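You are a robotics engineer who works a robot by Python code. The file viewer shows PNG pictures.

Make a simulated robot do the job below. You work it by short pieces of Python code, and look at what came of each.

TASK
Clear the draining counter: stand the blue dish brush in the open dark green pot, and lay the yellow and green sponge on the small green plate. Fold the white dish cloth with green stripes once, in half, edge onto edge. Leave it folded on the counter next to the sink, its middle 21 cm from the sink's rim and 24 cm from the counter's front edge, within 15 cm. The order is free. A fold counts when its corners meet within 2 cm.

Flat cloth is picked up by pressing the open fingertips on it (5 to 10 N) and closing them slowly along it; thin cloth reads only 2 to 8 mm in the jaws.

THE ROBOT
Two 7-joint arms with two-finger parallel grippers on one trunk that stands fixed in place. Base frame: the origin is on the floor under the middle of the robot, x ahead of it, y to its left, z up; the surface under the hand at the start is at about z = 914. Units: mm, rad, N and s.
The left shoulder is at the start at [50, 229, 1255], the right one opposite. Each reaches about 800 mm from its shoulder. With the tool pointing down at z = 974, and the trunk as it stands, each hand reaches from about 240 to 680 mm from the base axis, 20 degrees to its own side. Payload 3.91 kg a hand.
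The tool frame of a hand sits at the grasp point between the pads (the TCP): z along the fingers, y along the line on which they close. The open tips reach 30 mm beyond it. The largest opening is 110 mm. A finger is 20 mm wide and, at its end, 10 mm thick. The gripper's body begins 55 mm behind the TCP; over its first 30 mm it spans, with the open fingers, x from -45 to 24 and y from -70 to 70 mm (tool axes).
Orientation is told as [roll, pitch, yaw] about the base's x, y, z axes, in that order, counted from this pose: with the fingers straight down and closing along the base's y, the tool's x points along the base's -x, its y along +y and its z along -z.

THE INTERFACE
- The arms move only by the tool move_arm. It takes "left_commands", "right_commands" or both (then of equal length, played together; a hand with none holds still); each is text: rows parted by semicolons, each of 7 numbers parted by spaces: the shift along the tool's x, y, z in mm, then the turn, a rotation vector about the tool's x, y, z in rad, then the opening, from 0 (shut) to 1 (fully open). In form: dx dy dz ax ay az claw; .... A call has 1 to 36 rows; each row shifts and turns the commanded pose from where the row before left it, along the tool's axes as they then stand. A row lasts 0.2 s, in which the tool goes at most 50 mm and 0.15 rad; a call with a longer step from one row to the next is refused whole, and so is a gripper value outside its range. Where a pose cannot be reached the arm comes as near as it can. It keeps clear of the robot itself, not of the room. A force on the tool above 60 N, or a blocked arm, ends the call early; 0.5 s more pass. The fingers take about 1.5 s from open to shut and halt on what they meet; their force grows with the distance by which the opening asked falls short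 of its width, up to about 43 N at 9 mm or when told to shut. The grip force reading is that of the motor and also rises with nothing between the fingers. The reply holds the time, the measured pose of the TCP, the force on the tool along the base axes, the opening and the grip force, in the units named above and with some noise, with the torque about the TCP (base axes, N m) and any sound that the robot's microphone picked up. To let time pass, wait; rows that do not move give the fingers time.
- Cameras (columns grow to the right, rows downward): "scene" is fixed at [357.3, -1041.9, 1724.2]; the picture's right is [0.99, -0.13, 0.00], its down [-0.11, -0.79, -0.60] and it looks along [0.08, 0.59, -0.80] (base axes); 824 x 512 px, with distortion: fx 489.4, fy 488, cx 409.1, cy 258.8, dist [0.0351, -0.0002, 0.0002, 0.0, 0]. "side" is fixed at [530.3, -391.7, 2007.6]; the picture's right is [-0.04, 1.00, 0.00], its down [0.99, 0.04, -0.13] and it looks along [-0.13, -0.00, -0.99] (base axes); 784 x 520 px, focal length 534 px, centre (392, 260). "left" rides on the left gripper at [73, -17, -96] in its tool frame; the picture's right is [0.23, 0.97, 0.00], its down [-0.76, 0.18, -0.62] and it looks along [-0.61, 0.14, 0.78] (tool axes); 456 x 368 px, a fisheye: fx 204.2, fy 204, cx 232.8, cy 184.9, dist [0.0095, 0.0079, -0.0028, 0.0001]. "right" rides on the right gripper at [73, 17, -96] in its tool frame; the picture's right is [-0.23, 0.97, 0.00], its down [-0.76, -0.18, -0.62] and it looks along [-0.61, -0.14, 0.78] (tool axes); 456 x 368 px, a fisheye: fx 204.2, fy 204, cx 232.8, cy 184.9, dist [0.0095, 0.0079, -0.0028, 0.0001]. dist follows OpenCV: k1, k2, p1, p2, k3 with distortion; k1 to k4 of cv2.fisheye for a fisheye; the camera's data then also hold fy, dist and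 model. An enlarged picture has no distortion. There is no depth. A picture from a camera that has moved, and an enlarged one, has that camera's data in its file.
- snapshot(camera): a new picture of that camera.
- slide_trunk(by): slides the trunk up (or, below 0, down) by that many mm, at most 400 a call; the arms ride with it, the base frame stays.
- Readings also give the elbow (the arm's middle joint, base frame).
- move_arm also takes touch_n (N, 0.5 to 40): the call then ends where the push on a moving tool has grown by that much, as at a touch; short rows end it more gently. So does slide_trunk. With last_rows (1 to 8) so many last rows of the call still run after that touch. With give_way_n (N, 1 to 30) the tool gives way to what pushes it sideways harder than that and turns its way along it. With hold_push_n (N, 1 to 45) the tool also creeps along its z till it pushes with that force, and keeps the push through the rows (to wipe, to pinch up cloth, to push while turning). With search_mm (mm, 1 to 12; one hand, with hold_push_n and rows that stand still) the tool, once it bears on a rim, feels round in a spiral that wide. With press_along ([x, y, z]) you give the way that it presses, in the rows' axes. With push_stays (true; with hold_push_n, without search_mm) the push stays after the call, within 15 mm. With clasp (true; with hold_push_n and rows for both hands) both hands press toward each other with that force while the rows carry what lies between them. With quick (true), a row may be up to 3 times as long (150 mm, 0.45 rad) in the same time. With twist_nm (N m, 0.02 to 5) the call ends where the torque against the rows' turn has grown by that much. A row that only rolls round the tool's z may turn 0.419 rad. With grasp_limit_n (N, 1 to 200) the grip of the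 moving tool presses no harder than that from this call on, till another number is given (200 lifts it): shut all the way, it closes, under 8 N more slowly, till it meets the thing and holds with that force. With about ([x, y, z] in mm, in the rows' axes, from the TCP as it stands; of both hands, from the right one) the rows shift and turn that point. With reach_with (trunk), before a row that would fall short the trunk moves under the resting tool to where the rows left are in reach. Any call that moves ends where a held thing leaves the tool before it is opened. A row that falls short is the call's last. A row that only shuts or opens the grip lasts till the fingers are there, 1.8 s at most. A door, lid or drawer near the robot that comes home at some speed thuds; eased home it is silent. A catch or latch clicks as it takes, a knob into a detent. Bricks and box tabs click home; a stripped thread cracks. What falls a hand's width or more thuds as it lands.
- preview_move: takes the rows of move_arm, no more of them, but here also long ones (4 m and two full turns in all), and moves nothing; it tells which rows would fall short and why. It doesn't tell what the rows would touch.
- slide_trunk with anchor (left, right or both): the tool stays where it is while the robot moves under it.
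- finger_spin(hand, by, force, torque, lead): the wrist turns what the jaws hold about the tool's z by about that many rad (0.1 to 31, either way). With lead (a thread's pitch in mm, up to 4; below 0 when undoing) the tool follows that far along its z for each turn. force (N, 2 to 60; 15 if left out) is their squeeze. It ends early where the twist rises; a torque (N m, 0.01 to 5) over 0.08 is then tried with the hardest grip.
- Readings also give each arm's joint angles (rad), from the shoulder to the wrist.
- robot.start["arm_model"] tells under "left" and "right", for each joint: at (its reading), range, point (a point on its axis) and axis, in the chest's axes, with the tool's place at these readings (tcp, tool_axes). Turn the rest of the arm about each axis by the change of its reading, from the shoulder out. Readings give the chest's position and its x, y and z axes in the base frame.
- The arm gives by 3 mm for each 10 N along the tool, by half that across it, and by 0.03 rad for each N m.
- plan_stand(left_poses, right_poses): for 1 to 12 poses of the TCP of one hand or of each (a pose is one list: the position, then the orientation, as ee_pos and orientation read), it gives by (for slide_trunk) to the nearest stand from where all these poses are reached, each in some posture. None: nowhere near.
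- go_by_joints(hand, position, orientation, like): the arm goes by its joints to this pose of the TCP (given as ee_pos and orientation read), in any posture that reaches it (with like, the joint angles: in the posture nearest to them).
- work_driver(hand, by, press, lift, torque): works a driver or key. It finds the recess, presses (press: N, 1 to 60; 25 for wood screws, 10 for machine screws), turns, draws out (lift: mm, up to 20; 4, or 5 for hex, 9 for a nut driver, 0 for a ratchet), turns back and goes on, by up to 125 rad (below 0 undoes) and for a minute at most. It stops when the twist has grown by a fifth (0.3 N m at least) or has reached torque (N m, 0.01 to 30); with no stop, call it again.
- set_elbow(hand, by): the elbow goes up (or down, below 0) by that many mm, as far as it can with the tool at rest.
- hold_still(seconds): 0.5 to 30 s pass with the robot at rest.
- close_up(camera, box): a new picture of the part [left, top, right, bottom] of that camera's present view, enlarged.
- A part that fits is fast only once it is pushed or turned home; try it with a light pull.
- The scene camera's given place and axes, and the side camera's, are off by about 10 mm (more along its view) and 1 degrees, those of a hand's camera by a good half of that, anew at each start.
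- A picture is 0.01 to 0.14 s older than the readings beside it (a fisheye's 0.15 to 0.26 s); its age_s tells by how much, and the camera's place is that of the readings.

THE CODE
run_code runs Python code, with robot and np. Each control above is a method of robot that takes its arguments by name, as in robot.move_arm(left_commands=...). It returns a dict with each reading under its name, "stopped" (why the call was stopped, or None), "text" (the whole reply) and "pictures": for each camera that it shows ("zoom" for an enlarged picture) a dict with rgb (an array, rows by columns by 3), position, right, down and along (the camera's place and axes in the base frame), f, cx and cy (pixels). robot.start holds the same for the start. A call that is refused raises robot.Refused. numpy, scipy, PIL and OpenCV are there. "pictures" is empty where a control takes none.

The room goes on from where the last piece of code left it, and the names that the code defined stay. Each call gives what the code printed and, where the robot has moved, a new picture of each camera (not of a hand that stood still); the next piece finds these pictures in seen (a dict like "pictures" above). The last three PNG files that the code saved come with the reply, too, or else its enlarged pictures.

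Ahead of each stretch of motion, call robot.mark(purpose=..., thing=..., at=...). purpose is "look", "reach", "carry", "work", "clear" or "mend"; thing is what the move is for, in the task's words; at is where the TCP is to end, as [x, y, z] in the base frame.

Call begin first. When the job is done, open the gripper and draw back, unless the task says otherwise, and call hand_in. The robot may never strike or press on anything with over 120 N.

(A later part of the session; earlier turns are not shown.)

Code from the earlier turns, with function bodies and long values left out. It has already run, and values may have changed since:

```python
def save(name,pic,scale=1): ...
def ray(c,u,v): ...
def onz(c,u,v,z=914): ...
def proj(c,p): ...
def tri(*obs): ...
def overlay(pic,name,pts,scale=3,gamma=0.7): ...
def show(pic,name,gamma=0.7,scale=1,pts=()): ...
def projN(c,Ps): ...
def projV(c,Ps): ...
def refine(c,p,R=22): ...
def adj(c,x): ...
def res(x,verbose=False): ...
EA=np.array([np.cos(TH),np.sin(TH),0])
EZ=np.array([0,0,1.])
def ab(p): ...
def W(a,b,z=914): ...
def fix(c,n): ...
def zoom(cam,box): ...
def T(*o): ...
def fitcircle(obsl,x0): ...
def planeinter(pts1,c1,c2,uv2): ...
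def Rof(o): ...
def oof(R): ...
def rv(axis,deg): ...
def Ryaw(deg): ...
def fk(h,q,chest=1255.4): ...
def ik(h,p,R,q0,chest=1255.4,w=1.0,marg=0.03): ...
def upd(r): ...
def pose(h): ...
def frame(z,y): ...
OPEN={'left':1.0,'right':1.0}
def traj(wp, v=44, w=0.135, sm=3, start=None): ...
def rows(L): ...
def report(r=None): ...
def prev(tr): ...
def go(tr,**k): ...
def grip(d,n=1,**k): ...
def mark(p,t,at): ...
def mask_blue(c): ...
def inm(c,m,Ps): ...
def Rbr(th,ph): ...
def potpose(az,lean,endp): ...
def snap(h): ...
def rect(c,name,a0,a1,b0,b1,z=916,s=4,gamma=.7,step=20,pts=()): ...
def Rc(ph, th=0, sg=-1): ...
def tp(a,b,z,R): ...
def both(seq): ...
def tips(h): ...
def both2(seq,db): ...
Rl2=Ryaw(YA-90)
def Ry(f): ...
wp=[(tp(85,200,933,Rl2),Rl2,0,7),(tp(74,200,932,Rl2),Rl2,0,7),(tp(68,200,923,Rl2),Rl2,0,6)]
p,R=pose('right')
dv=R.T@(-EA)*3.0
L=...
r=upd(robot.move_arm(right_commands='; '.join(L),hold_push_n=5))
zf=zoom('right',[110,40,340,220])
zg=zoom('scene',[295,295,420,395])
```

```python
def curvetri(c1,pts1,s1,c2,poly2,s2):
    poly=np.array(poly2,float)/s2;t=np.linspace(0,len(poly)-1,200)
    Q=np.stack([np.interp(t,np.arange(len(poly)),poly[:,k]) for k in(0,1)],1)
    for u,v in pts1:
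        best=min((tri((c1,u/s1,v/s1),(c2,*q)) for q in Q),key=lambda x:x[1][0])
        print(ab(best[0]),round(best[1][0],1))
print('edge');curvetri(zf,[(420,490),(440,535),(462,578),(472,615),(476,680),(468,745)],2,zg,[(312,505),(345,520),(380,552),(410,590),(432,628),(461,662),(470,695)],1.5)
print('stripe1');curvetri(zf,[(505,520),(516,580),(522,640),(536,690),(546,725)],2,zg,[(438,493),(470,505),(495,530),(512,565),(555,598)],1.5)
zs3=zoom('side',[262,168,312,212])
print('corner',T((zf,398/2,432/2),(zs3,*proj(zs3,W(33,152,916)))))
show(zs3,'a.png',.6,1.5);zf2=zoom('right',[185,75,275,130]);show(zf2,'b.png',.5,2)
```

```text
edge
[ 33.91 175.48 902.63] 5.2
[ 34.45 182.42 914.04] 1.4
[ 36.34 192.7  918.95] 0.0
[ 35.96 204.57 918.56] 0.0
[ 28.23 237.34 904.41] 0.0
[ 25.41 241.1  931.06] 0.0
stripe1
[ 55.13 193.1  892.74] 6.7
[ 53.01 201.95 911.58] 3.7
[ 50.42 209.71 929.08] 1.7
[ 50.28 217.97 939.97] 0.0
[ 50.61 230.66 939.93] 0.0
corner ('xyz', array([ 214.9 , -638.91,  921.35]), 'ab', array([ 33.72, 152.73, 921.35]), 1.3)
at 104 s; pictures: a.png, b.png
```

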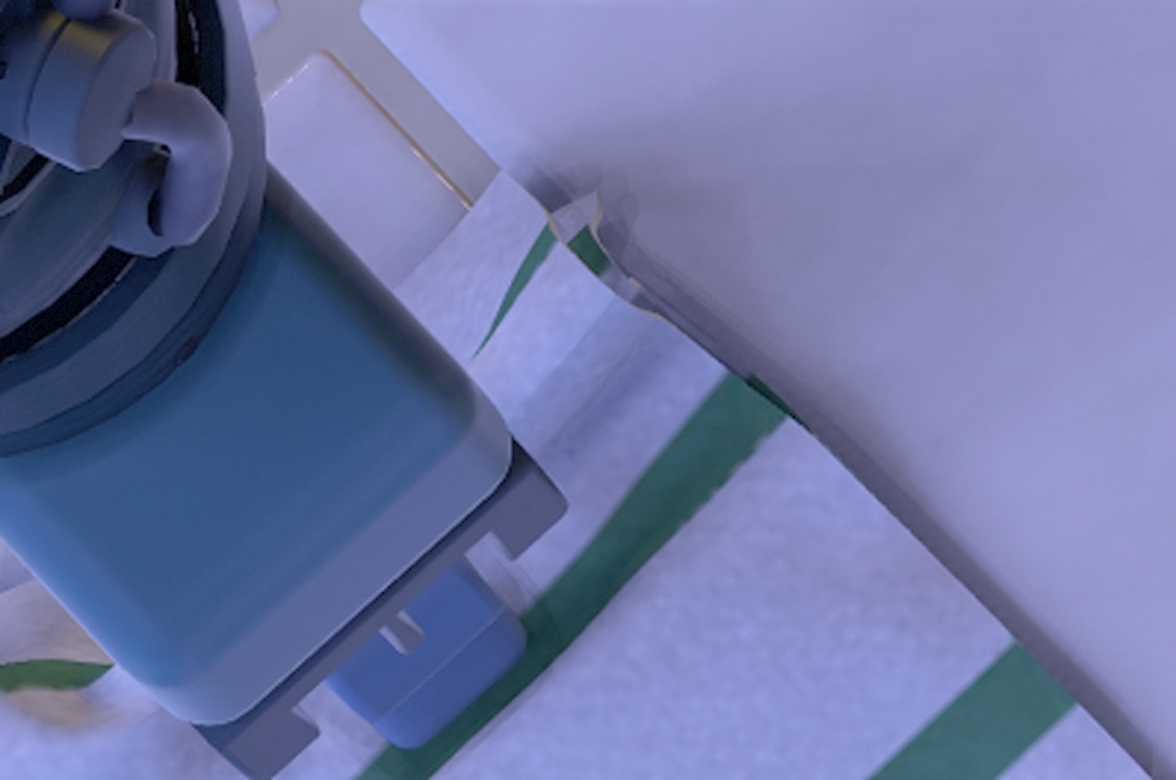

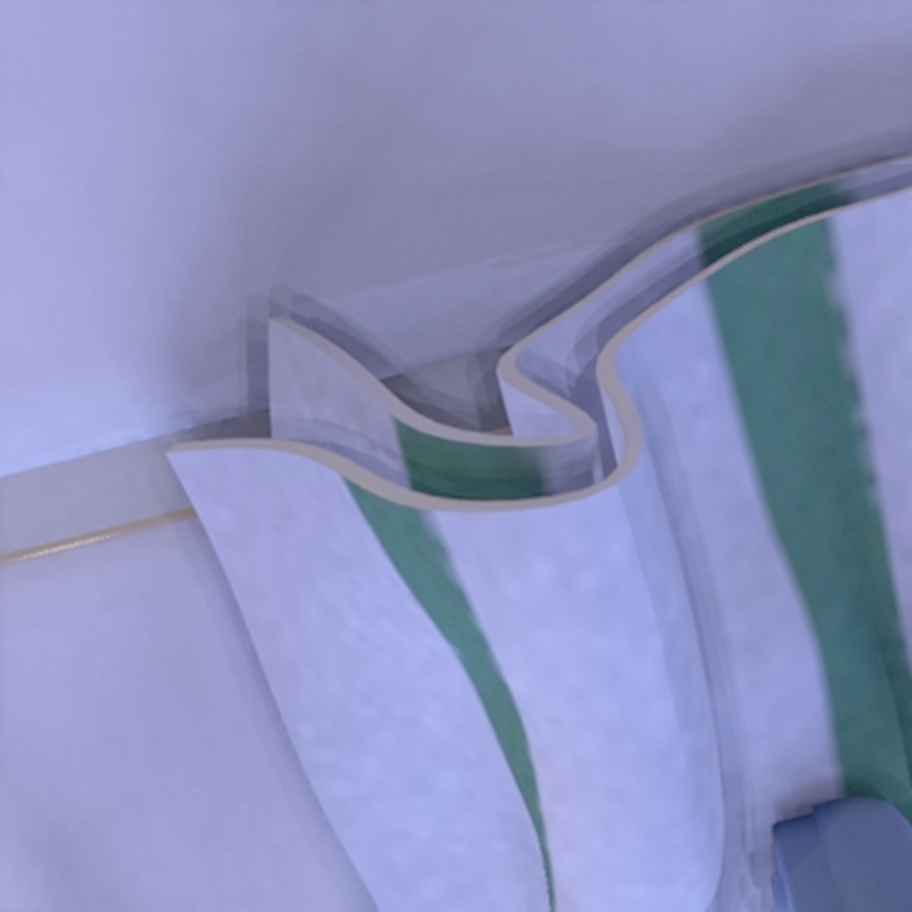

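```python
mark('mend','the white dish cloth with green stripes',tp(60,198,917,Rl2))
wp=[(tp(43,199,941,Rl2),Rl2,0.46,12),(tp(59.5,198,948,Rl2),Rl2,0.19,8),(tp(60,198,944,Rl2),Rl2,0.19,3),(tp(60,198,922,Rl2),Rl2,0.19,7)]
r=go(traj({'right':wp},sm=1))
r=upd(robot.move_arm(right_commands='; '.join(['0 0 0 0 0 0 0.19']*5),hold_push_n=6));report(r)
print(tips('right'))
zf=zoom('right',[130,40,340,210]);show(zf,'a.png',.5,2)
zg=zoom('scene',[295,295,420,395]);show(zg,'b.png',.7,1.5)
```

```text
stopped: None t 106.7
left xyz [ 415.3  -16.7 1166.2] ab [ 615.81 -144.7  1166.2 ] rpy [  0.4   0.  -29.9] F [-0.6, -0.1, 0.5] w 108.6 gf 0.1 q [ 1.72  0.2  -1.42  1.61 -1.42  1.75 -2.23] elb [353.3, 271.9, 1300.7]
right xyz [ 266.2 -651.6  953.2] ab [ 60.95 198.02 953.2 ] rpy [ -0.2   0.5 -44.9] F [0.1, 0.1, 1.3] w 21.1 gf 0.4 q [ 1.18  1.75 -1.63  1.42 -1.43  1.15 -2.72] elb [16.7, -537.3, 1263.5]
chest [-0.4, 0.1, 1252.0]
stopped: None t 107.9
left xyz [ 415.   -16.4 1166.3] ab [ 615.81 -145.13 1166.3 ] rpy [  0.4   0.  -29.9] F [-0.7, 0.2, -1.1] w 108.6 gf 0.1 q [ 1.72  0.2  -1.42  1.61 -1.42  1.75 -2.23] elb [353.3, 271.9, 1300.7]
right xyz [ 265.6 -651.5  948.1] ab [ 60.6  197.52 948.1 ] rpy [ -0.2   0.2 -45. ] F [0.2, 0.5, 5.4] w 21.1 gf 0.1 q [ 1.17  1.74 -1.64  1.41 -1.42  1.13 -2.72] elb [19.5, -535.2, 1260.8]
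chest [-0.7, 0.4, 1252.1]
[ 60.51 197.4  918.1 ]
at 108 s; pictures: scene, right, side, a.png, b.png
```

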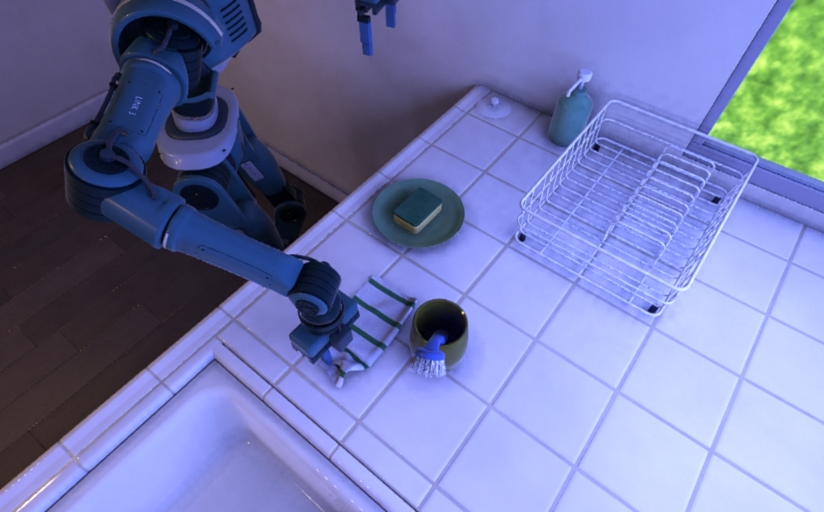

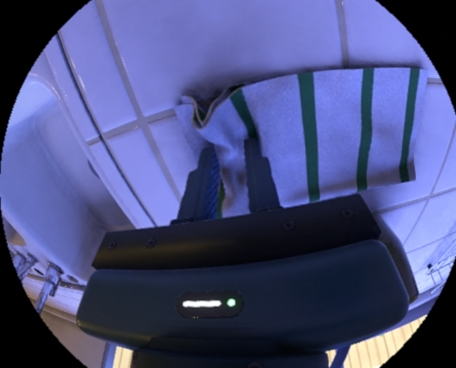

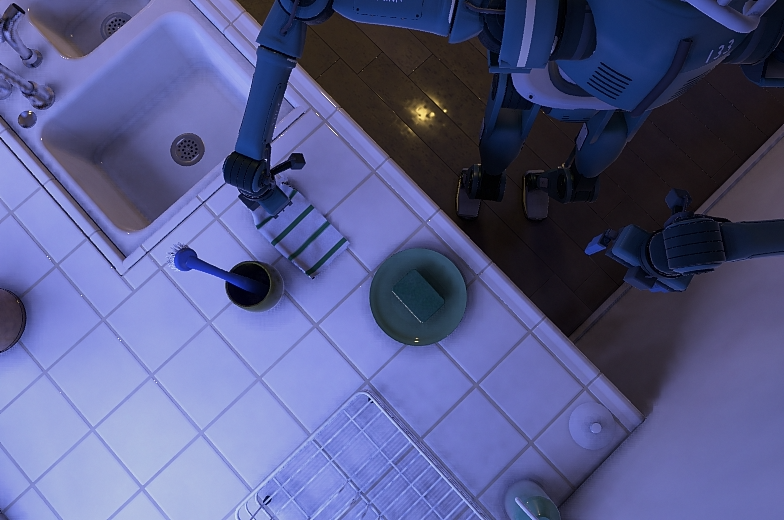

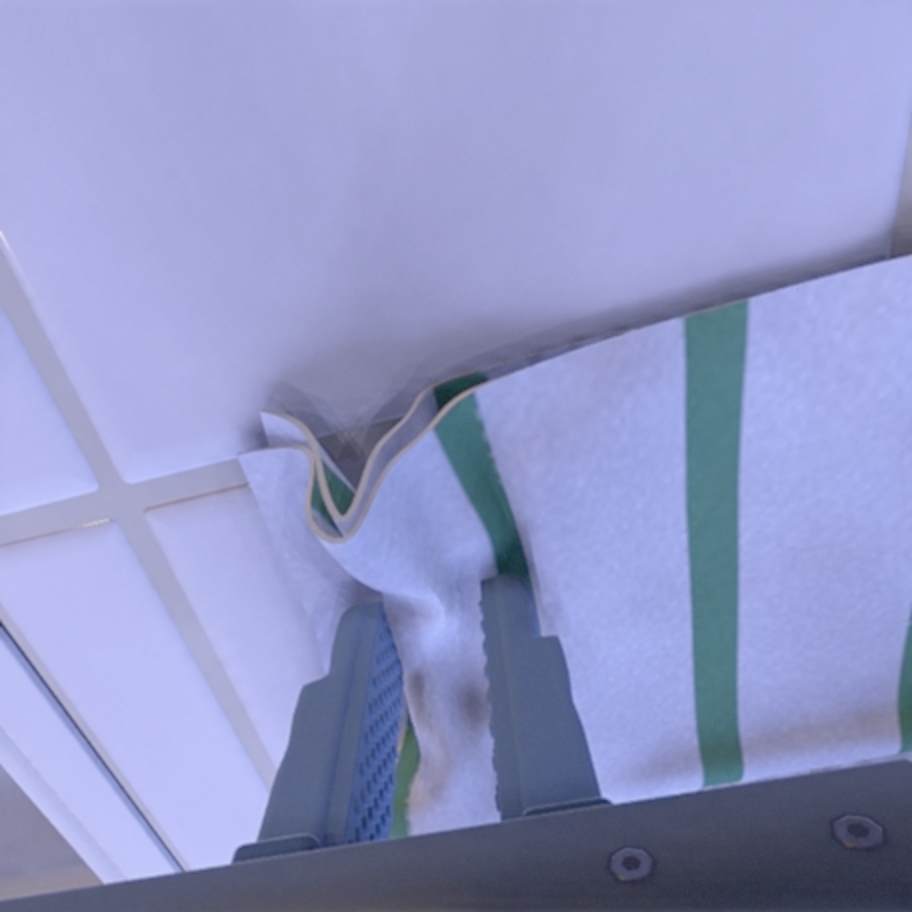

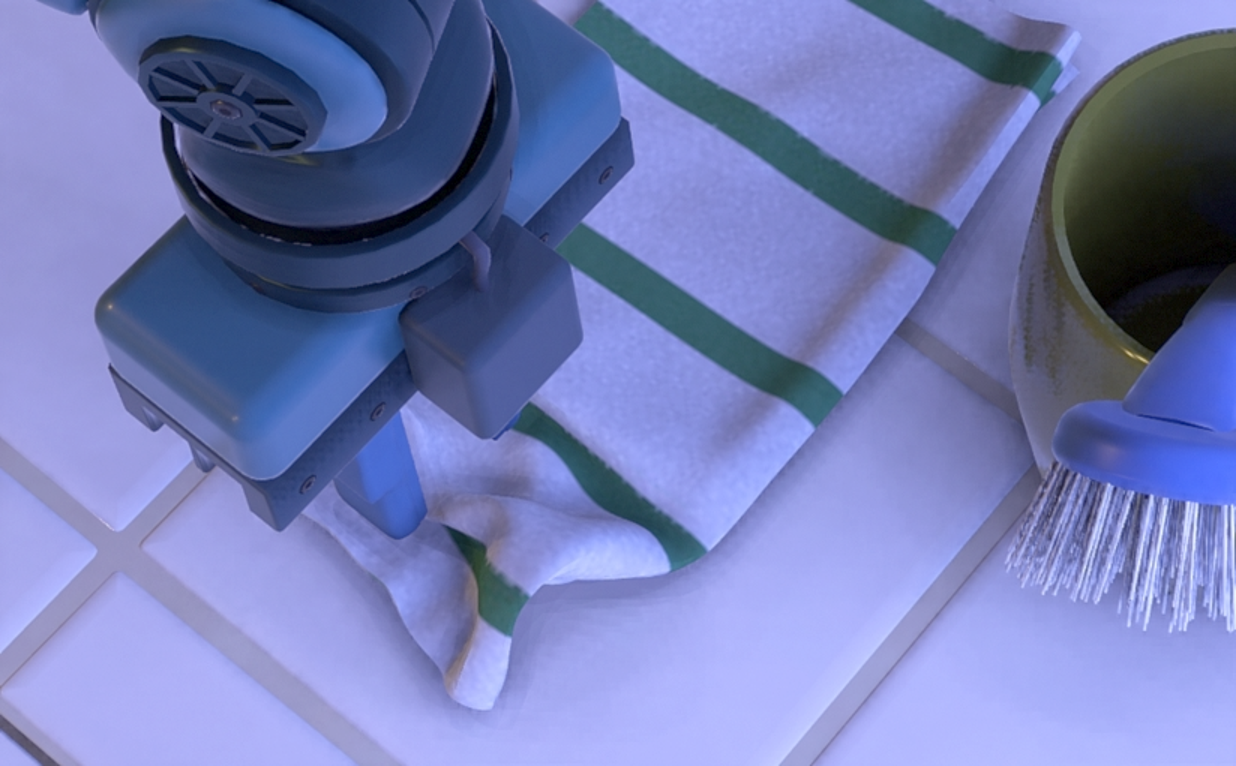

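```python
zf2=zoom('right',[175,100,265,200]);show(zf2,'a.png',.5,2)
zg2=zoom('scene',[308,340,368,392]);show(zg2,'b.png',.7,1.7)
rect(zg2,'c.png',0,100,150,280,z=917,s=7,step=10)
print(ab(onz(zf,240/2,455/2,918)),ab(onz(zf,262/2,412/2,915)),ab(onz(zf,315/2,640/2,917)))
```

```text
[ 30.18 152.48 918.  ] [ 36.83 146.39 915.  ] [ 29.77 197.67 917.  ]
at 108 s; pictures: a.png, b.png, c.png
```

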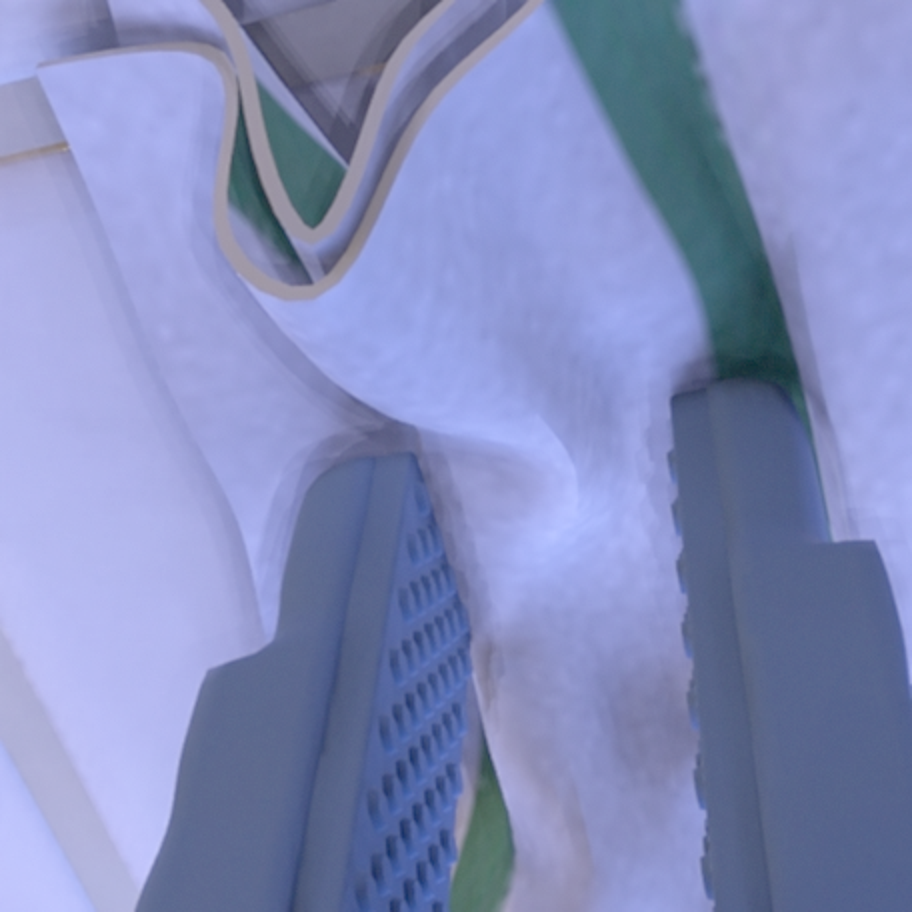

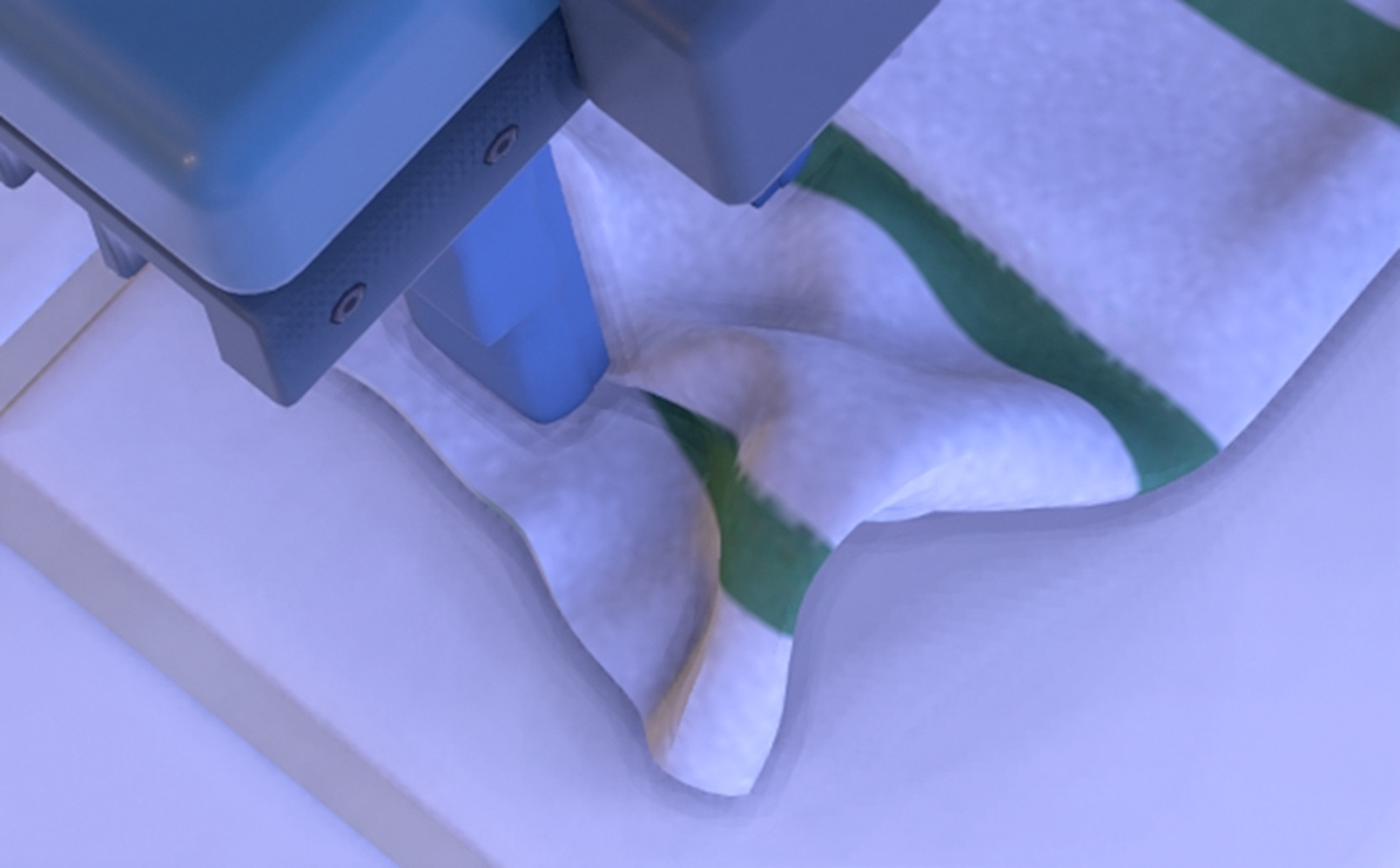

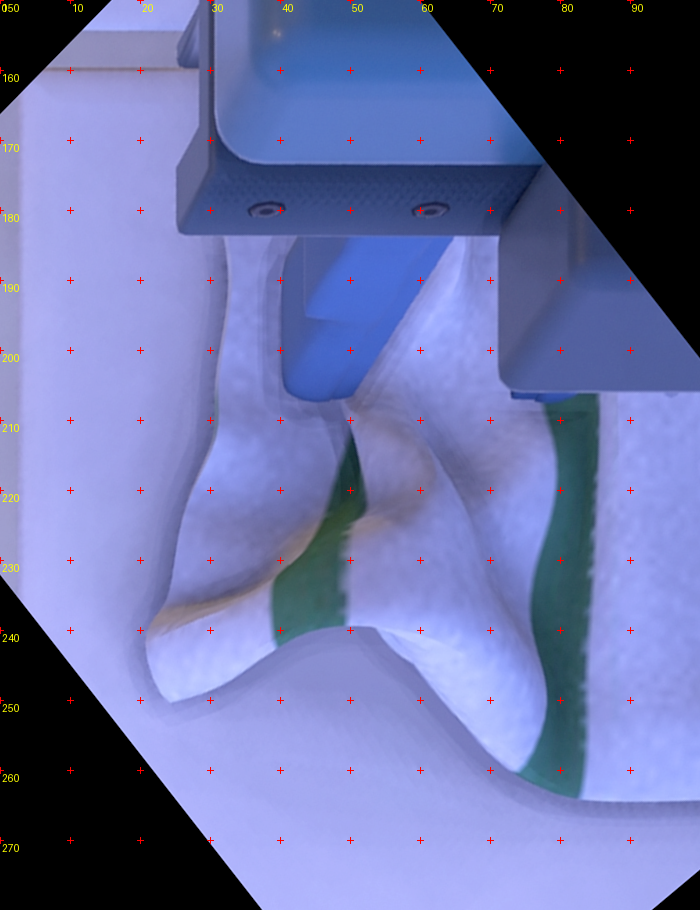

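```python
p,R=pose('right');L=[]
os_=np.linspace(0.19,0.46,8)[1:]
for i,o in enumerate(os_):
    dv=R.T@(-EA*2.0-EZ*(1.35 if i in(0,1) else 0));L.append('%.2f %.2f %.2f 0 0 0 %.3f'%(*dv,o))
r=upd(robot.move_arm(right_commands='; '.join(L)));OPEN['right']=0.46;report(r)
print(tips('right'))
zf=zoom('right',[110,40,340,220]);show(zf,'a.png',.5,2)
zg=zoom('scene',[295,295,420,395]);show(zg,'b.png',.7,1.5)
rect(zoom('side',[180,130,400,330]),'c.png',-40,320,80,320,s=3)
```

```text
stopped: None t 109.6
left xyz [ 414.9  -16.8 1166.1] ab [ 615.46 -144.91 1166.1 ] rpy [  0.4   0.  -29.9] F [1.0, 0.8, -0.4] w 108.6 gf 0.1 q [ 1.72  0.2  -1.42  1.61 -1.42  1.75 -2.23] elb [353.3, 271.9, 1300.7]
right xyz [ 256.8 -660.5  947.1] ab [ 48.01 197.65 947.1 ] rpy [  0.1  -0.1 -45. ] F [-0.2, 0.9, 10.1] w 50.3 gf 0.1 q [ 1.17  1.75 -1.65  1.39 -1.4   1.11 -2.76] elb [17.9, -537.2, 1266.9]
chest [0.8, -0.1, 1252.9]
[ 48.07 197.71 917.1 ]
at 110 s; pictures: scene, right, side, a.png, b.png, c.png
```

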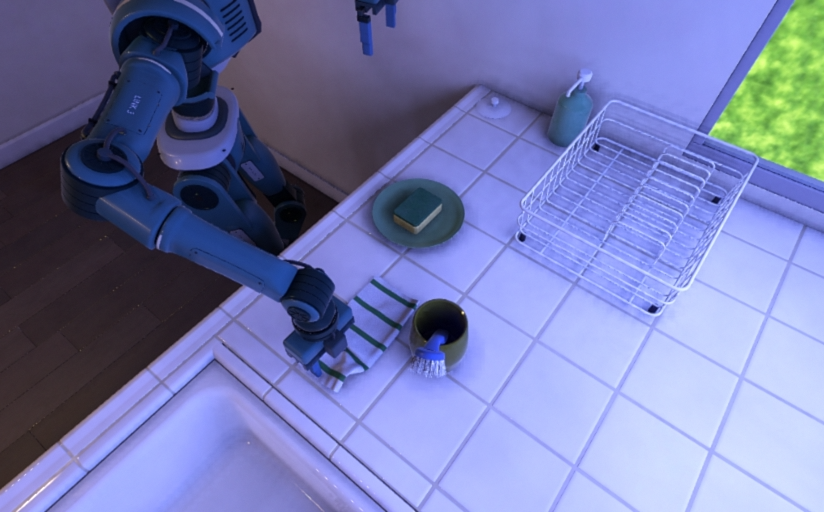

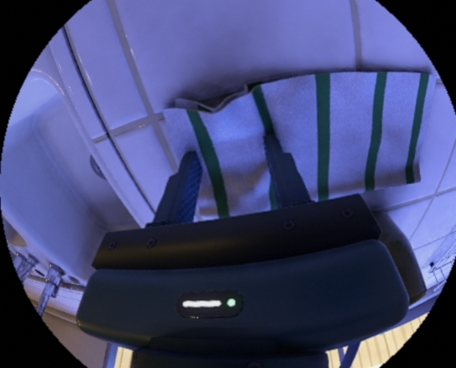

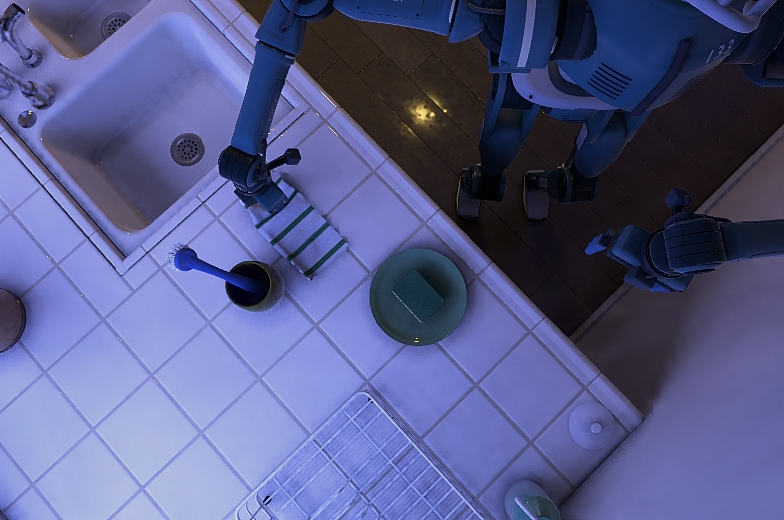

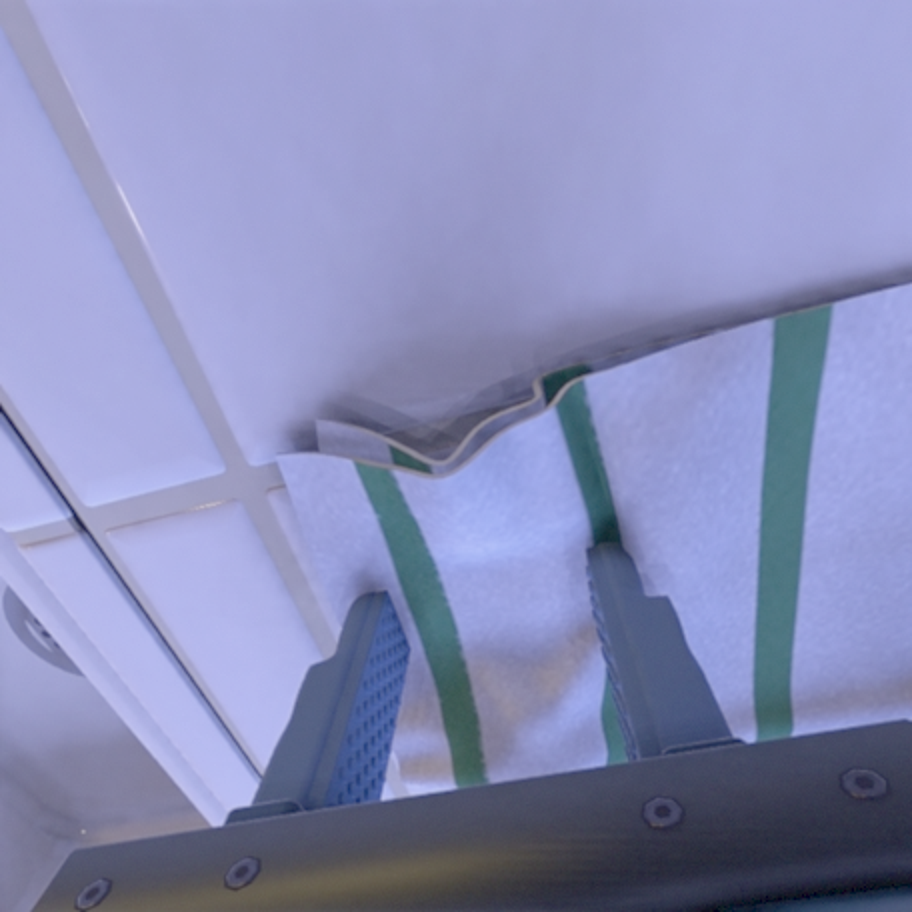

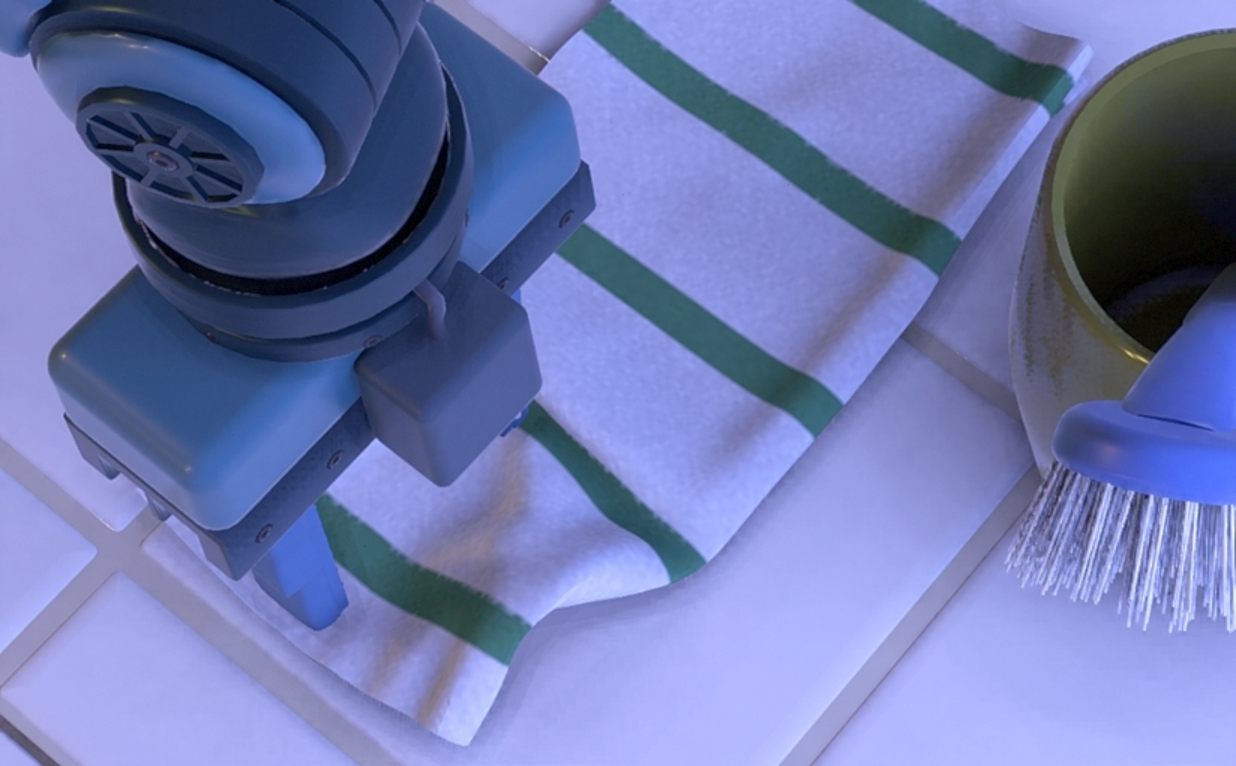

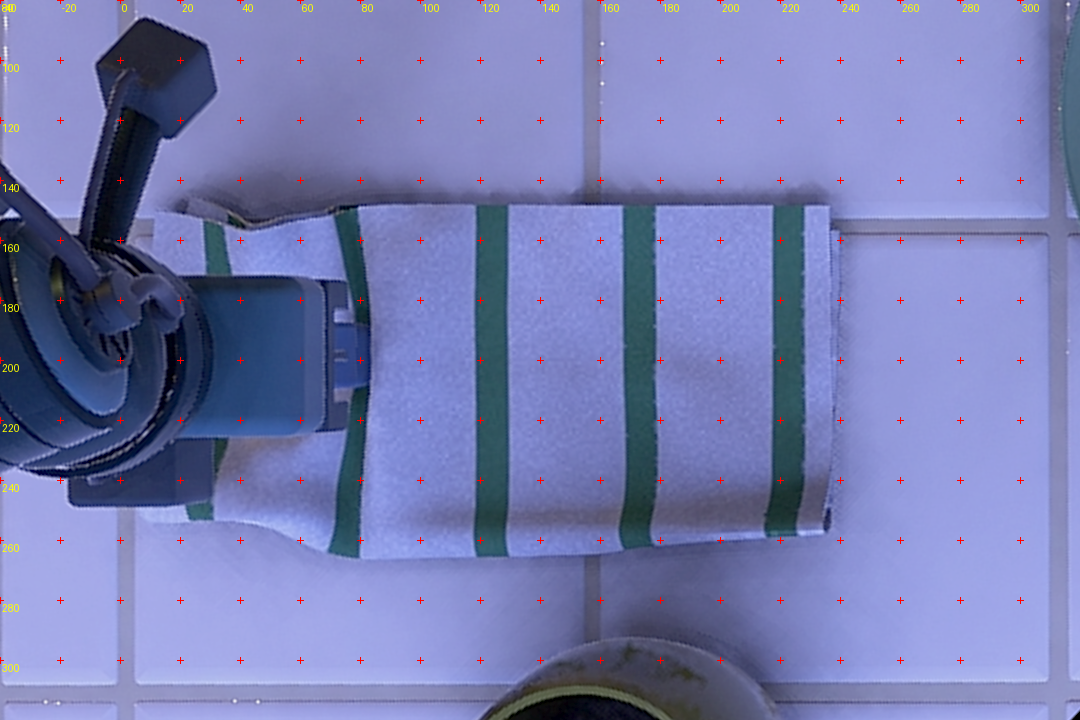

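```python
zs3=zoom('side',[256,162,306,206]);show(zs3,'a.png',.6,1.5);zf2=zoom('right',[150,70,270,140]);show(zf2,'b.png',.5,2)
```

```text
at 110 s; pictures: a.png, b.png
```

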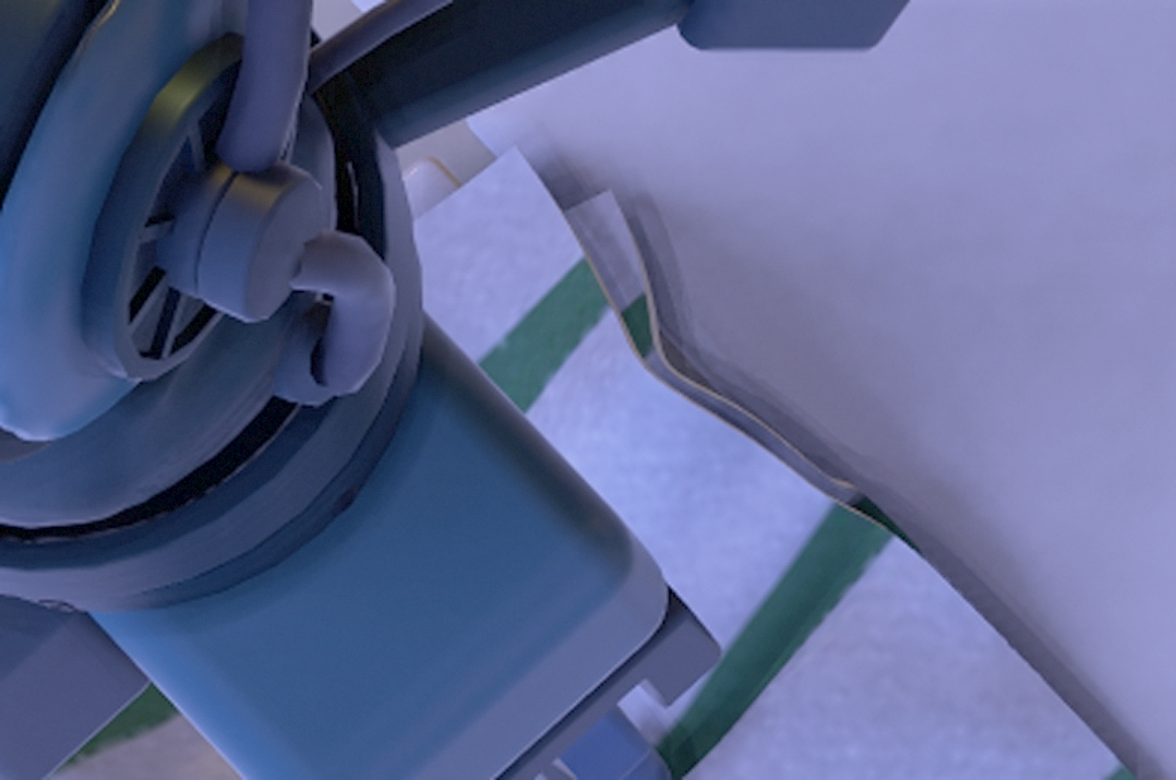

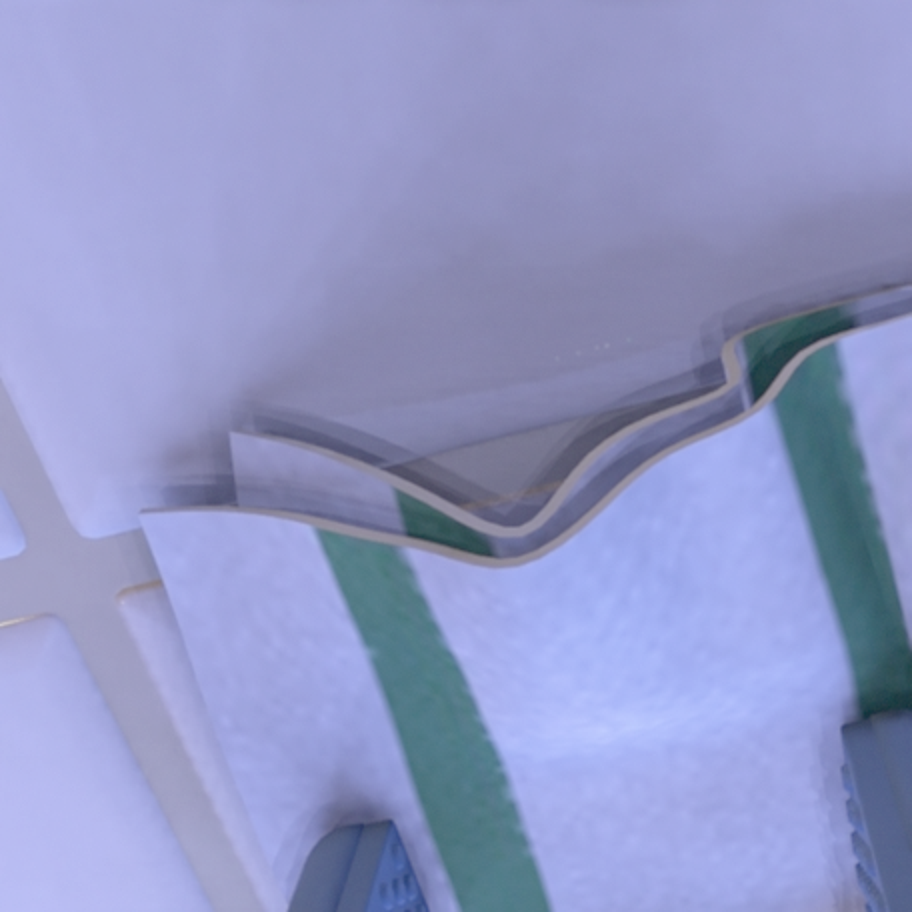

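```python
c1=tri((zs3,515/1.5,147/1.5),(zf2,141/2,511/2));c2=tri((zs3,610/1.5,190/1.5),(zf2,231/2,432/2))
print(ab(c1[0]),c1[1],ab(c2[0]),c2[1],np.linalg.norm(c1[0]-c2[0]))
print('wave top',T((zs3,646/1.5,362/1.5),(zf2,505/2,565/2)))
print('stripe1 top',T((zs3,586/1.5,257/1.5),(zf2,318/2,527/2)),'bottom',T((zs3,646/1.5,293/1.5),(zf2,395/2,485/2)))
print('stripe2 top',T((zs3,893/1.5,533/1.5),(zf2,835/2,340/2)))
```

```text
[ 14.44 150.18 926.19] [1.636021577589221, 1.6360215775892744] [ 24.43 145.85 922.21] [1.9476718280521401, 1.9476718280524035] 11.588213630696439
wave top ('xyz', array([ 228.99, -632.38,  937.03]), 'ab', array([ 48.29, 158.1 , 937.03]), 2.3)
stripe1 top ('xyz', array([ 213.91, -641.47,  929.34]), 'ab', array([ 31.2 , 153.84, 929.34]), 2.0) bottom ('xyz', array([ 218.  , -634.68,  927.82]), 'ab', array([ 38.9 , 151.94, 927.82]), 2.1)
stripe2 top ('xyz', array([ 245.52, -605.09,  919.53]), 'ab', array([ 79.28, 150.54, 919.53]), 1.8)
at 110 s; pictures: none, as the robot has not moved
```

```python
p,R=pose('right');rest=np.array([295,-400,1150.])
tr=traj({'right':[(p+[0,0,12],R,0.46,8),(p+[0,0,75],R,0.5,28),(rest,Ryaw(-45),1.0)]},sm=2);prev(tr)
mark('clear','the white dish cloth with green stripes',rest)
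go(tr)
zA=zoom('side',[225,160,385,305]);rect(zA,'a.png',-70,300,100,310,s=3.5)
zB=zoom('scene',[285,260,480,405]);show(zB,'b.png',.7,1.8)
zC=zoom('scene',[290,335,355,400]);show(zC,'c.png',.7,1.6)
```

```text
13 rows: every row is in reach
stopped: None t 112.7
left xyz [ 415.   -18.3 1165.9] ab [ 614.47 -143.78 1165.9 ] rpy [  0.4   0.  -29.9] F [0.0, -1.1, 0.0] w 108.6 gf 0.1 q [ 1.72  0.2  -1.42  1.6  -1.42  1.76 -2.23] elb [351.0, 268.6, 1298.2]
right xyz [ 293.3 -401.5 1145.1] ab [ 257.19   40.61 1145.1 ] rpy [ -0.3   0.3 -45. ] F [-0.2, 0.4, 0.3] w 108.5 gf 0.1 q [ 1.27  1.68 -0.97  2.2  -1.36  1.8  -1.8 ] elb [37.7, -536.3, 1267.5]
chest [-0.1, 0.3, 1248.4]
at 113 s; pictures: scene, right, side, a.png, b.png, c.png
```

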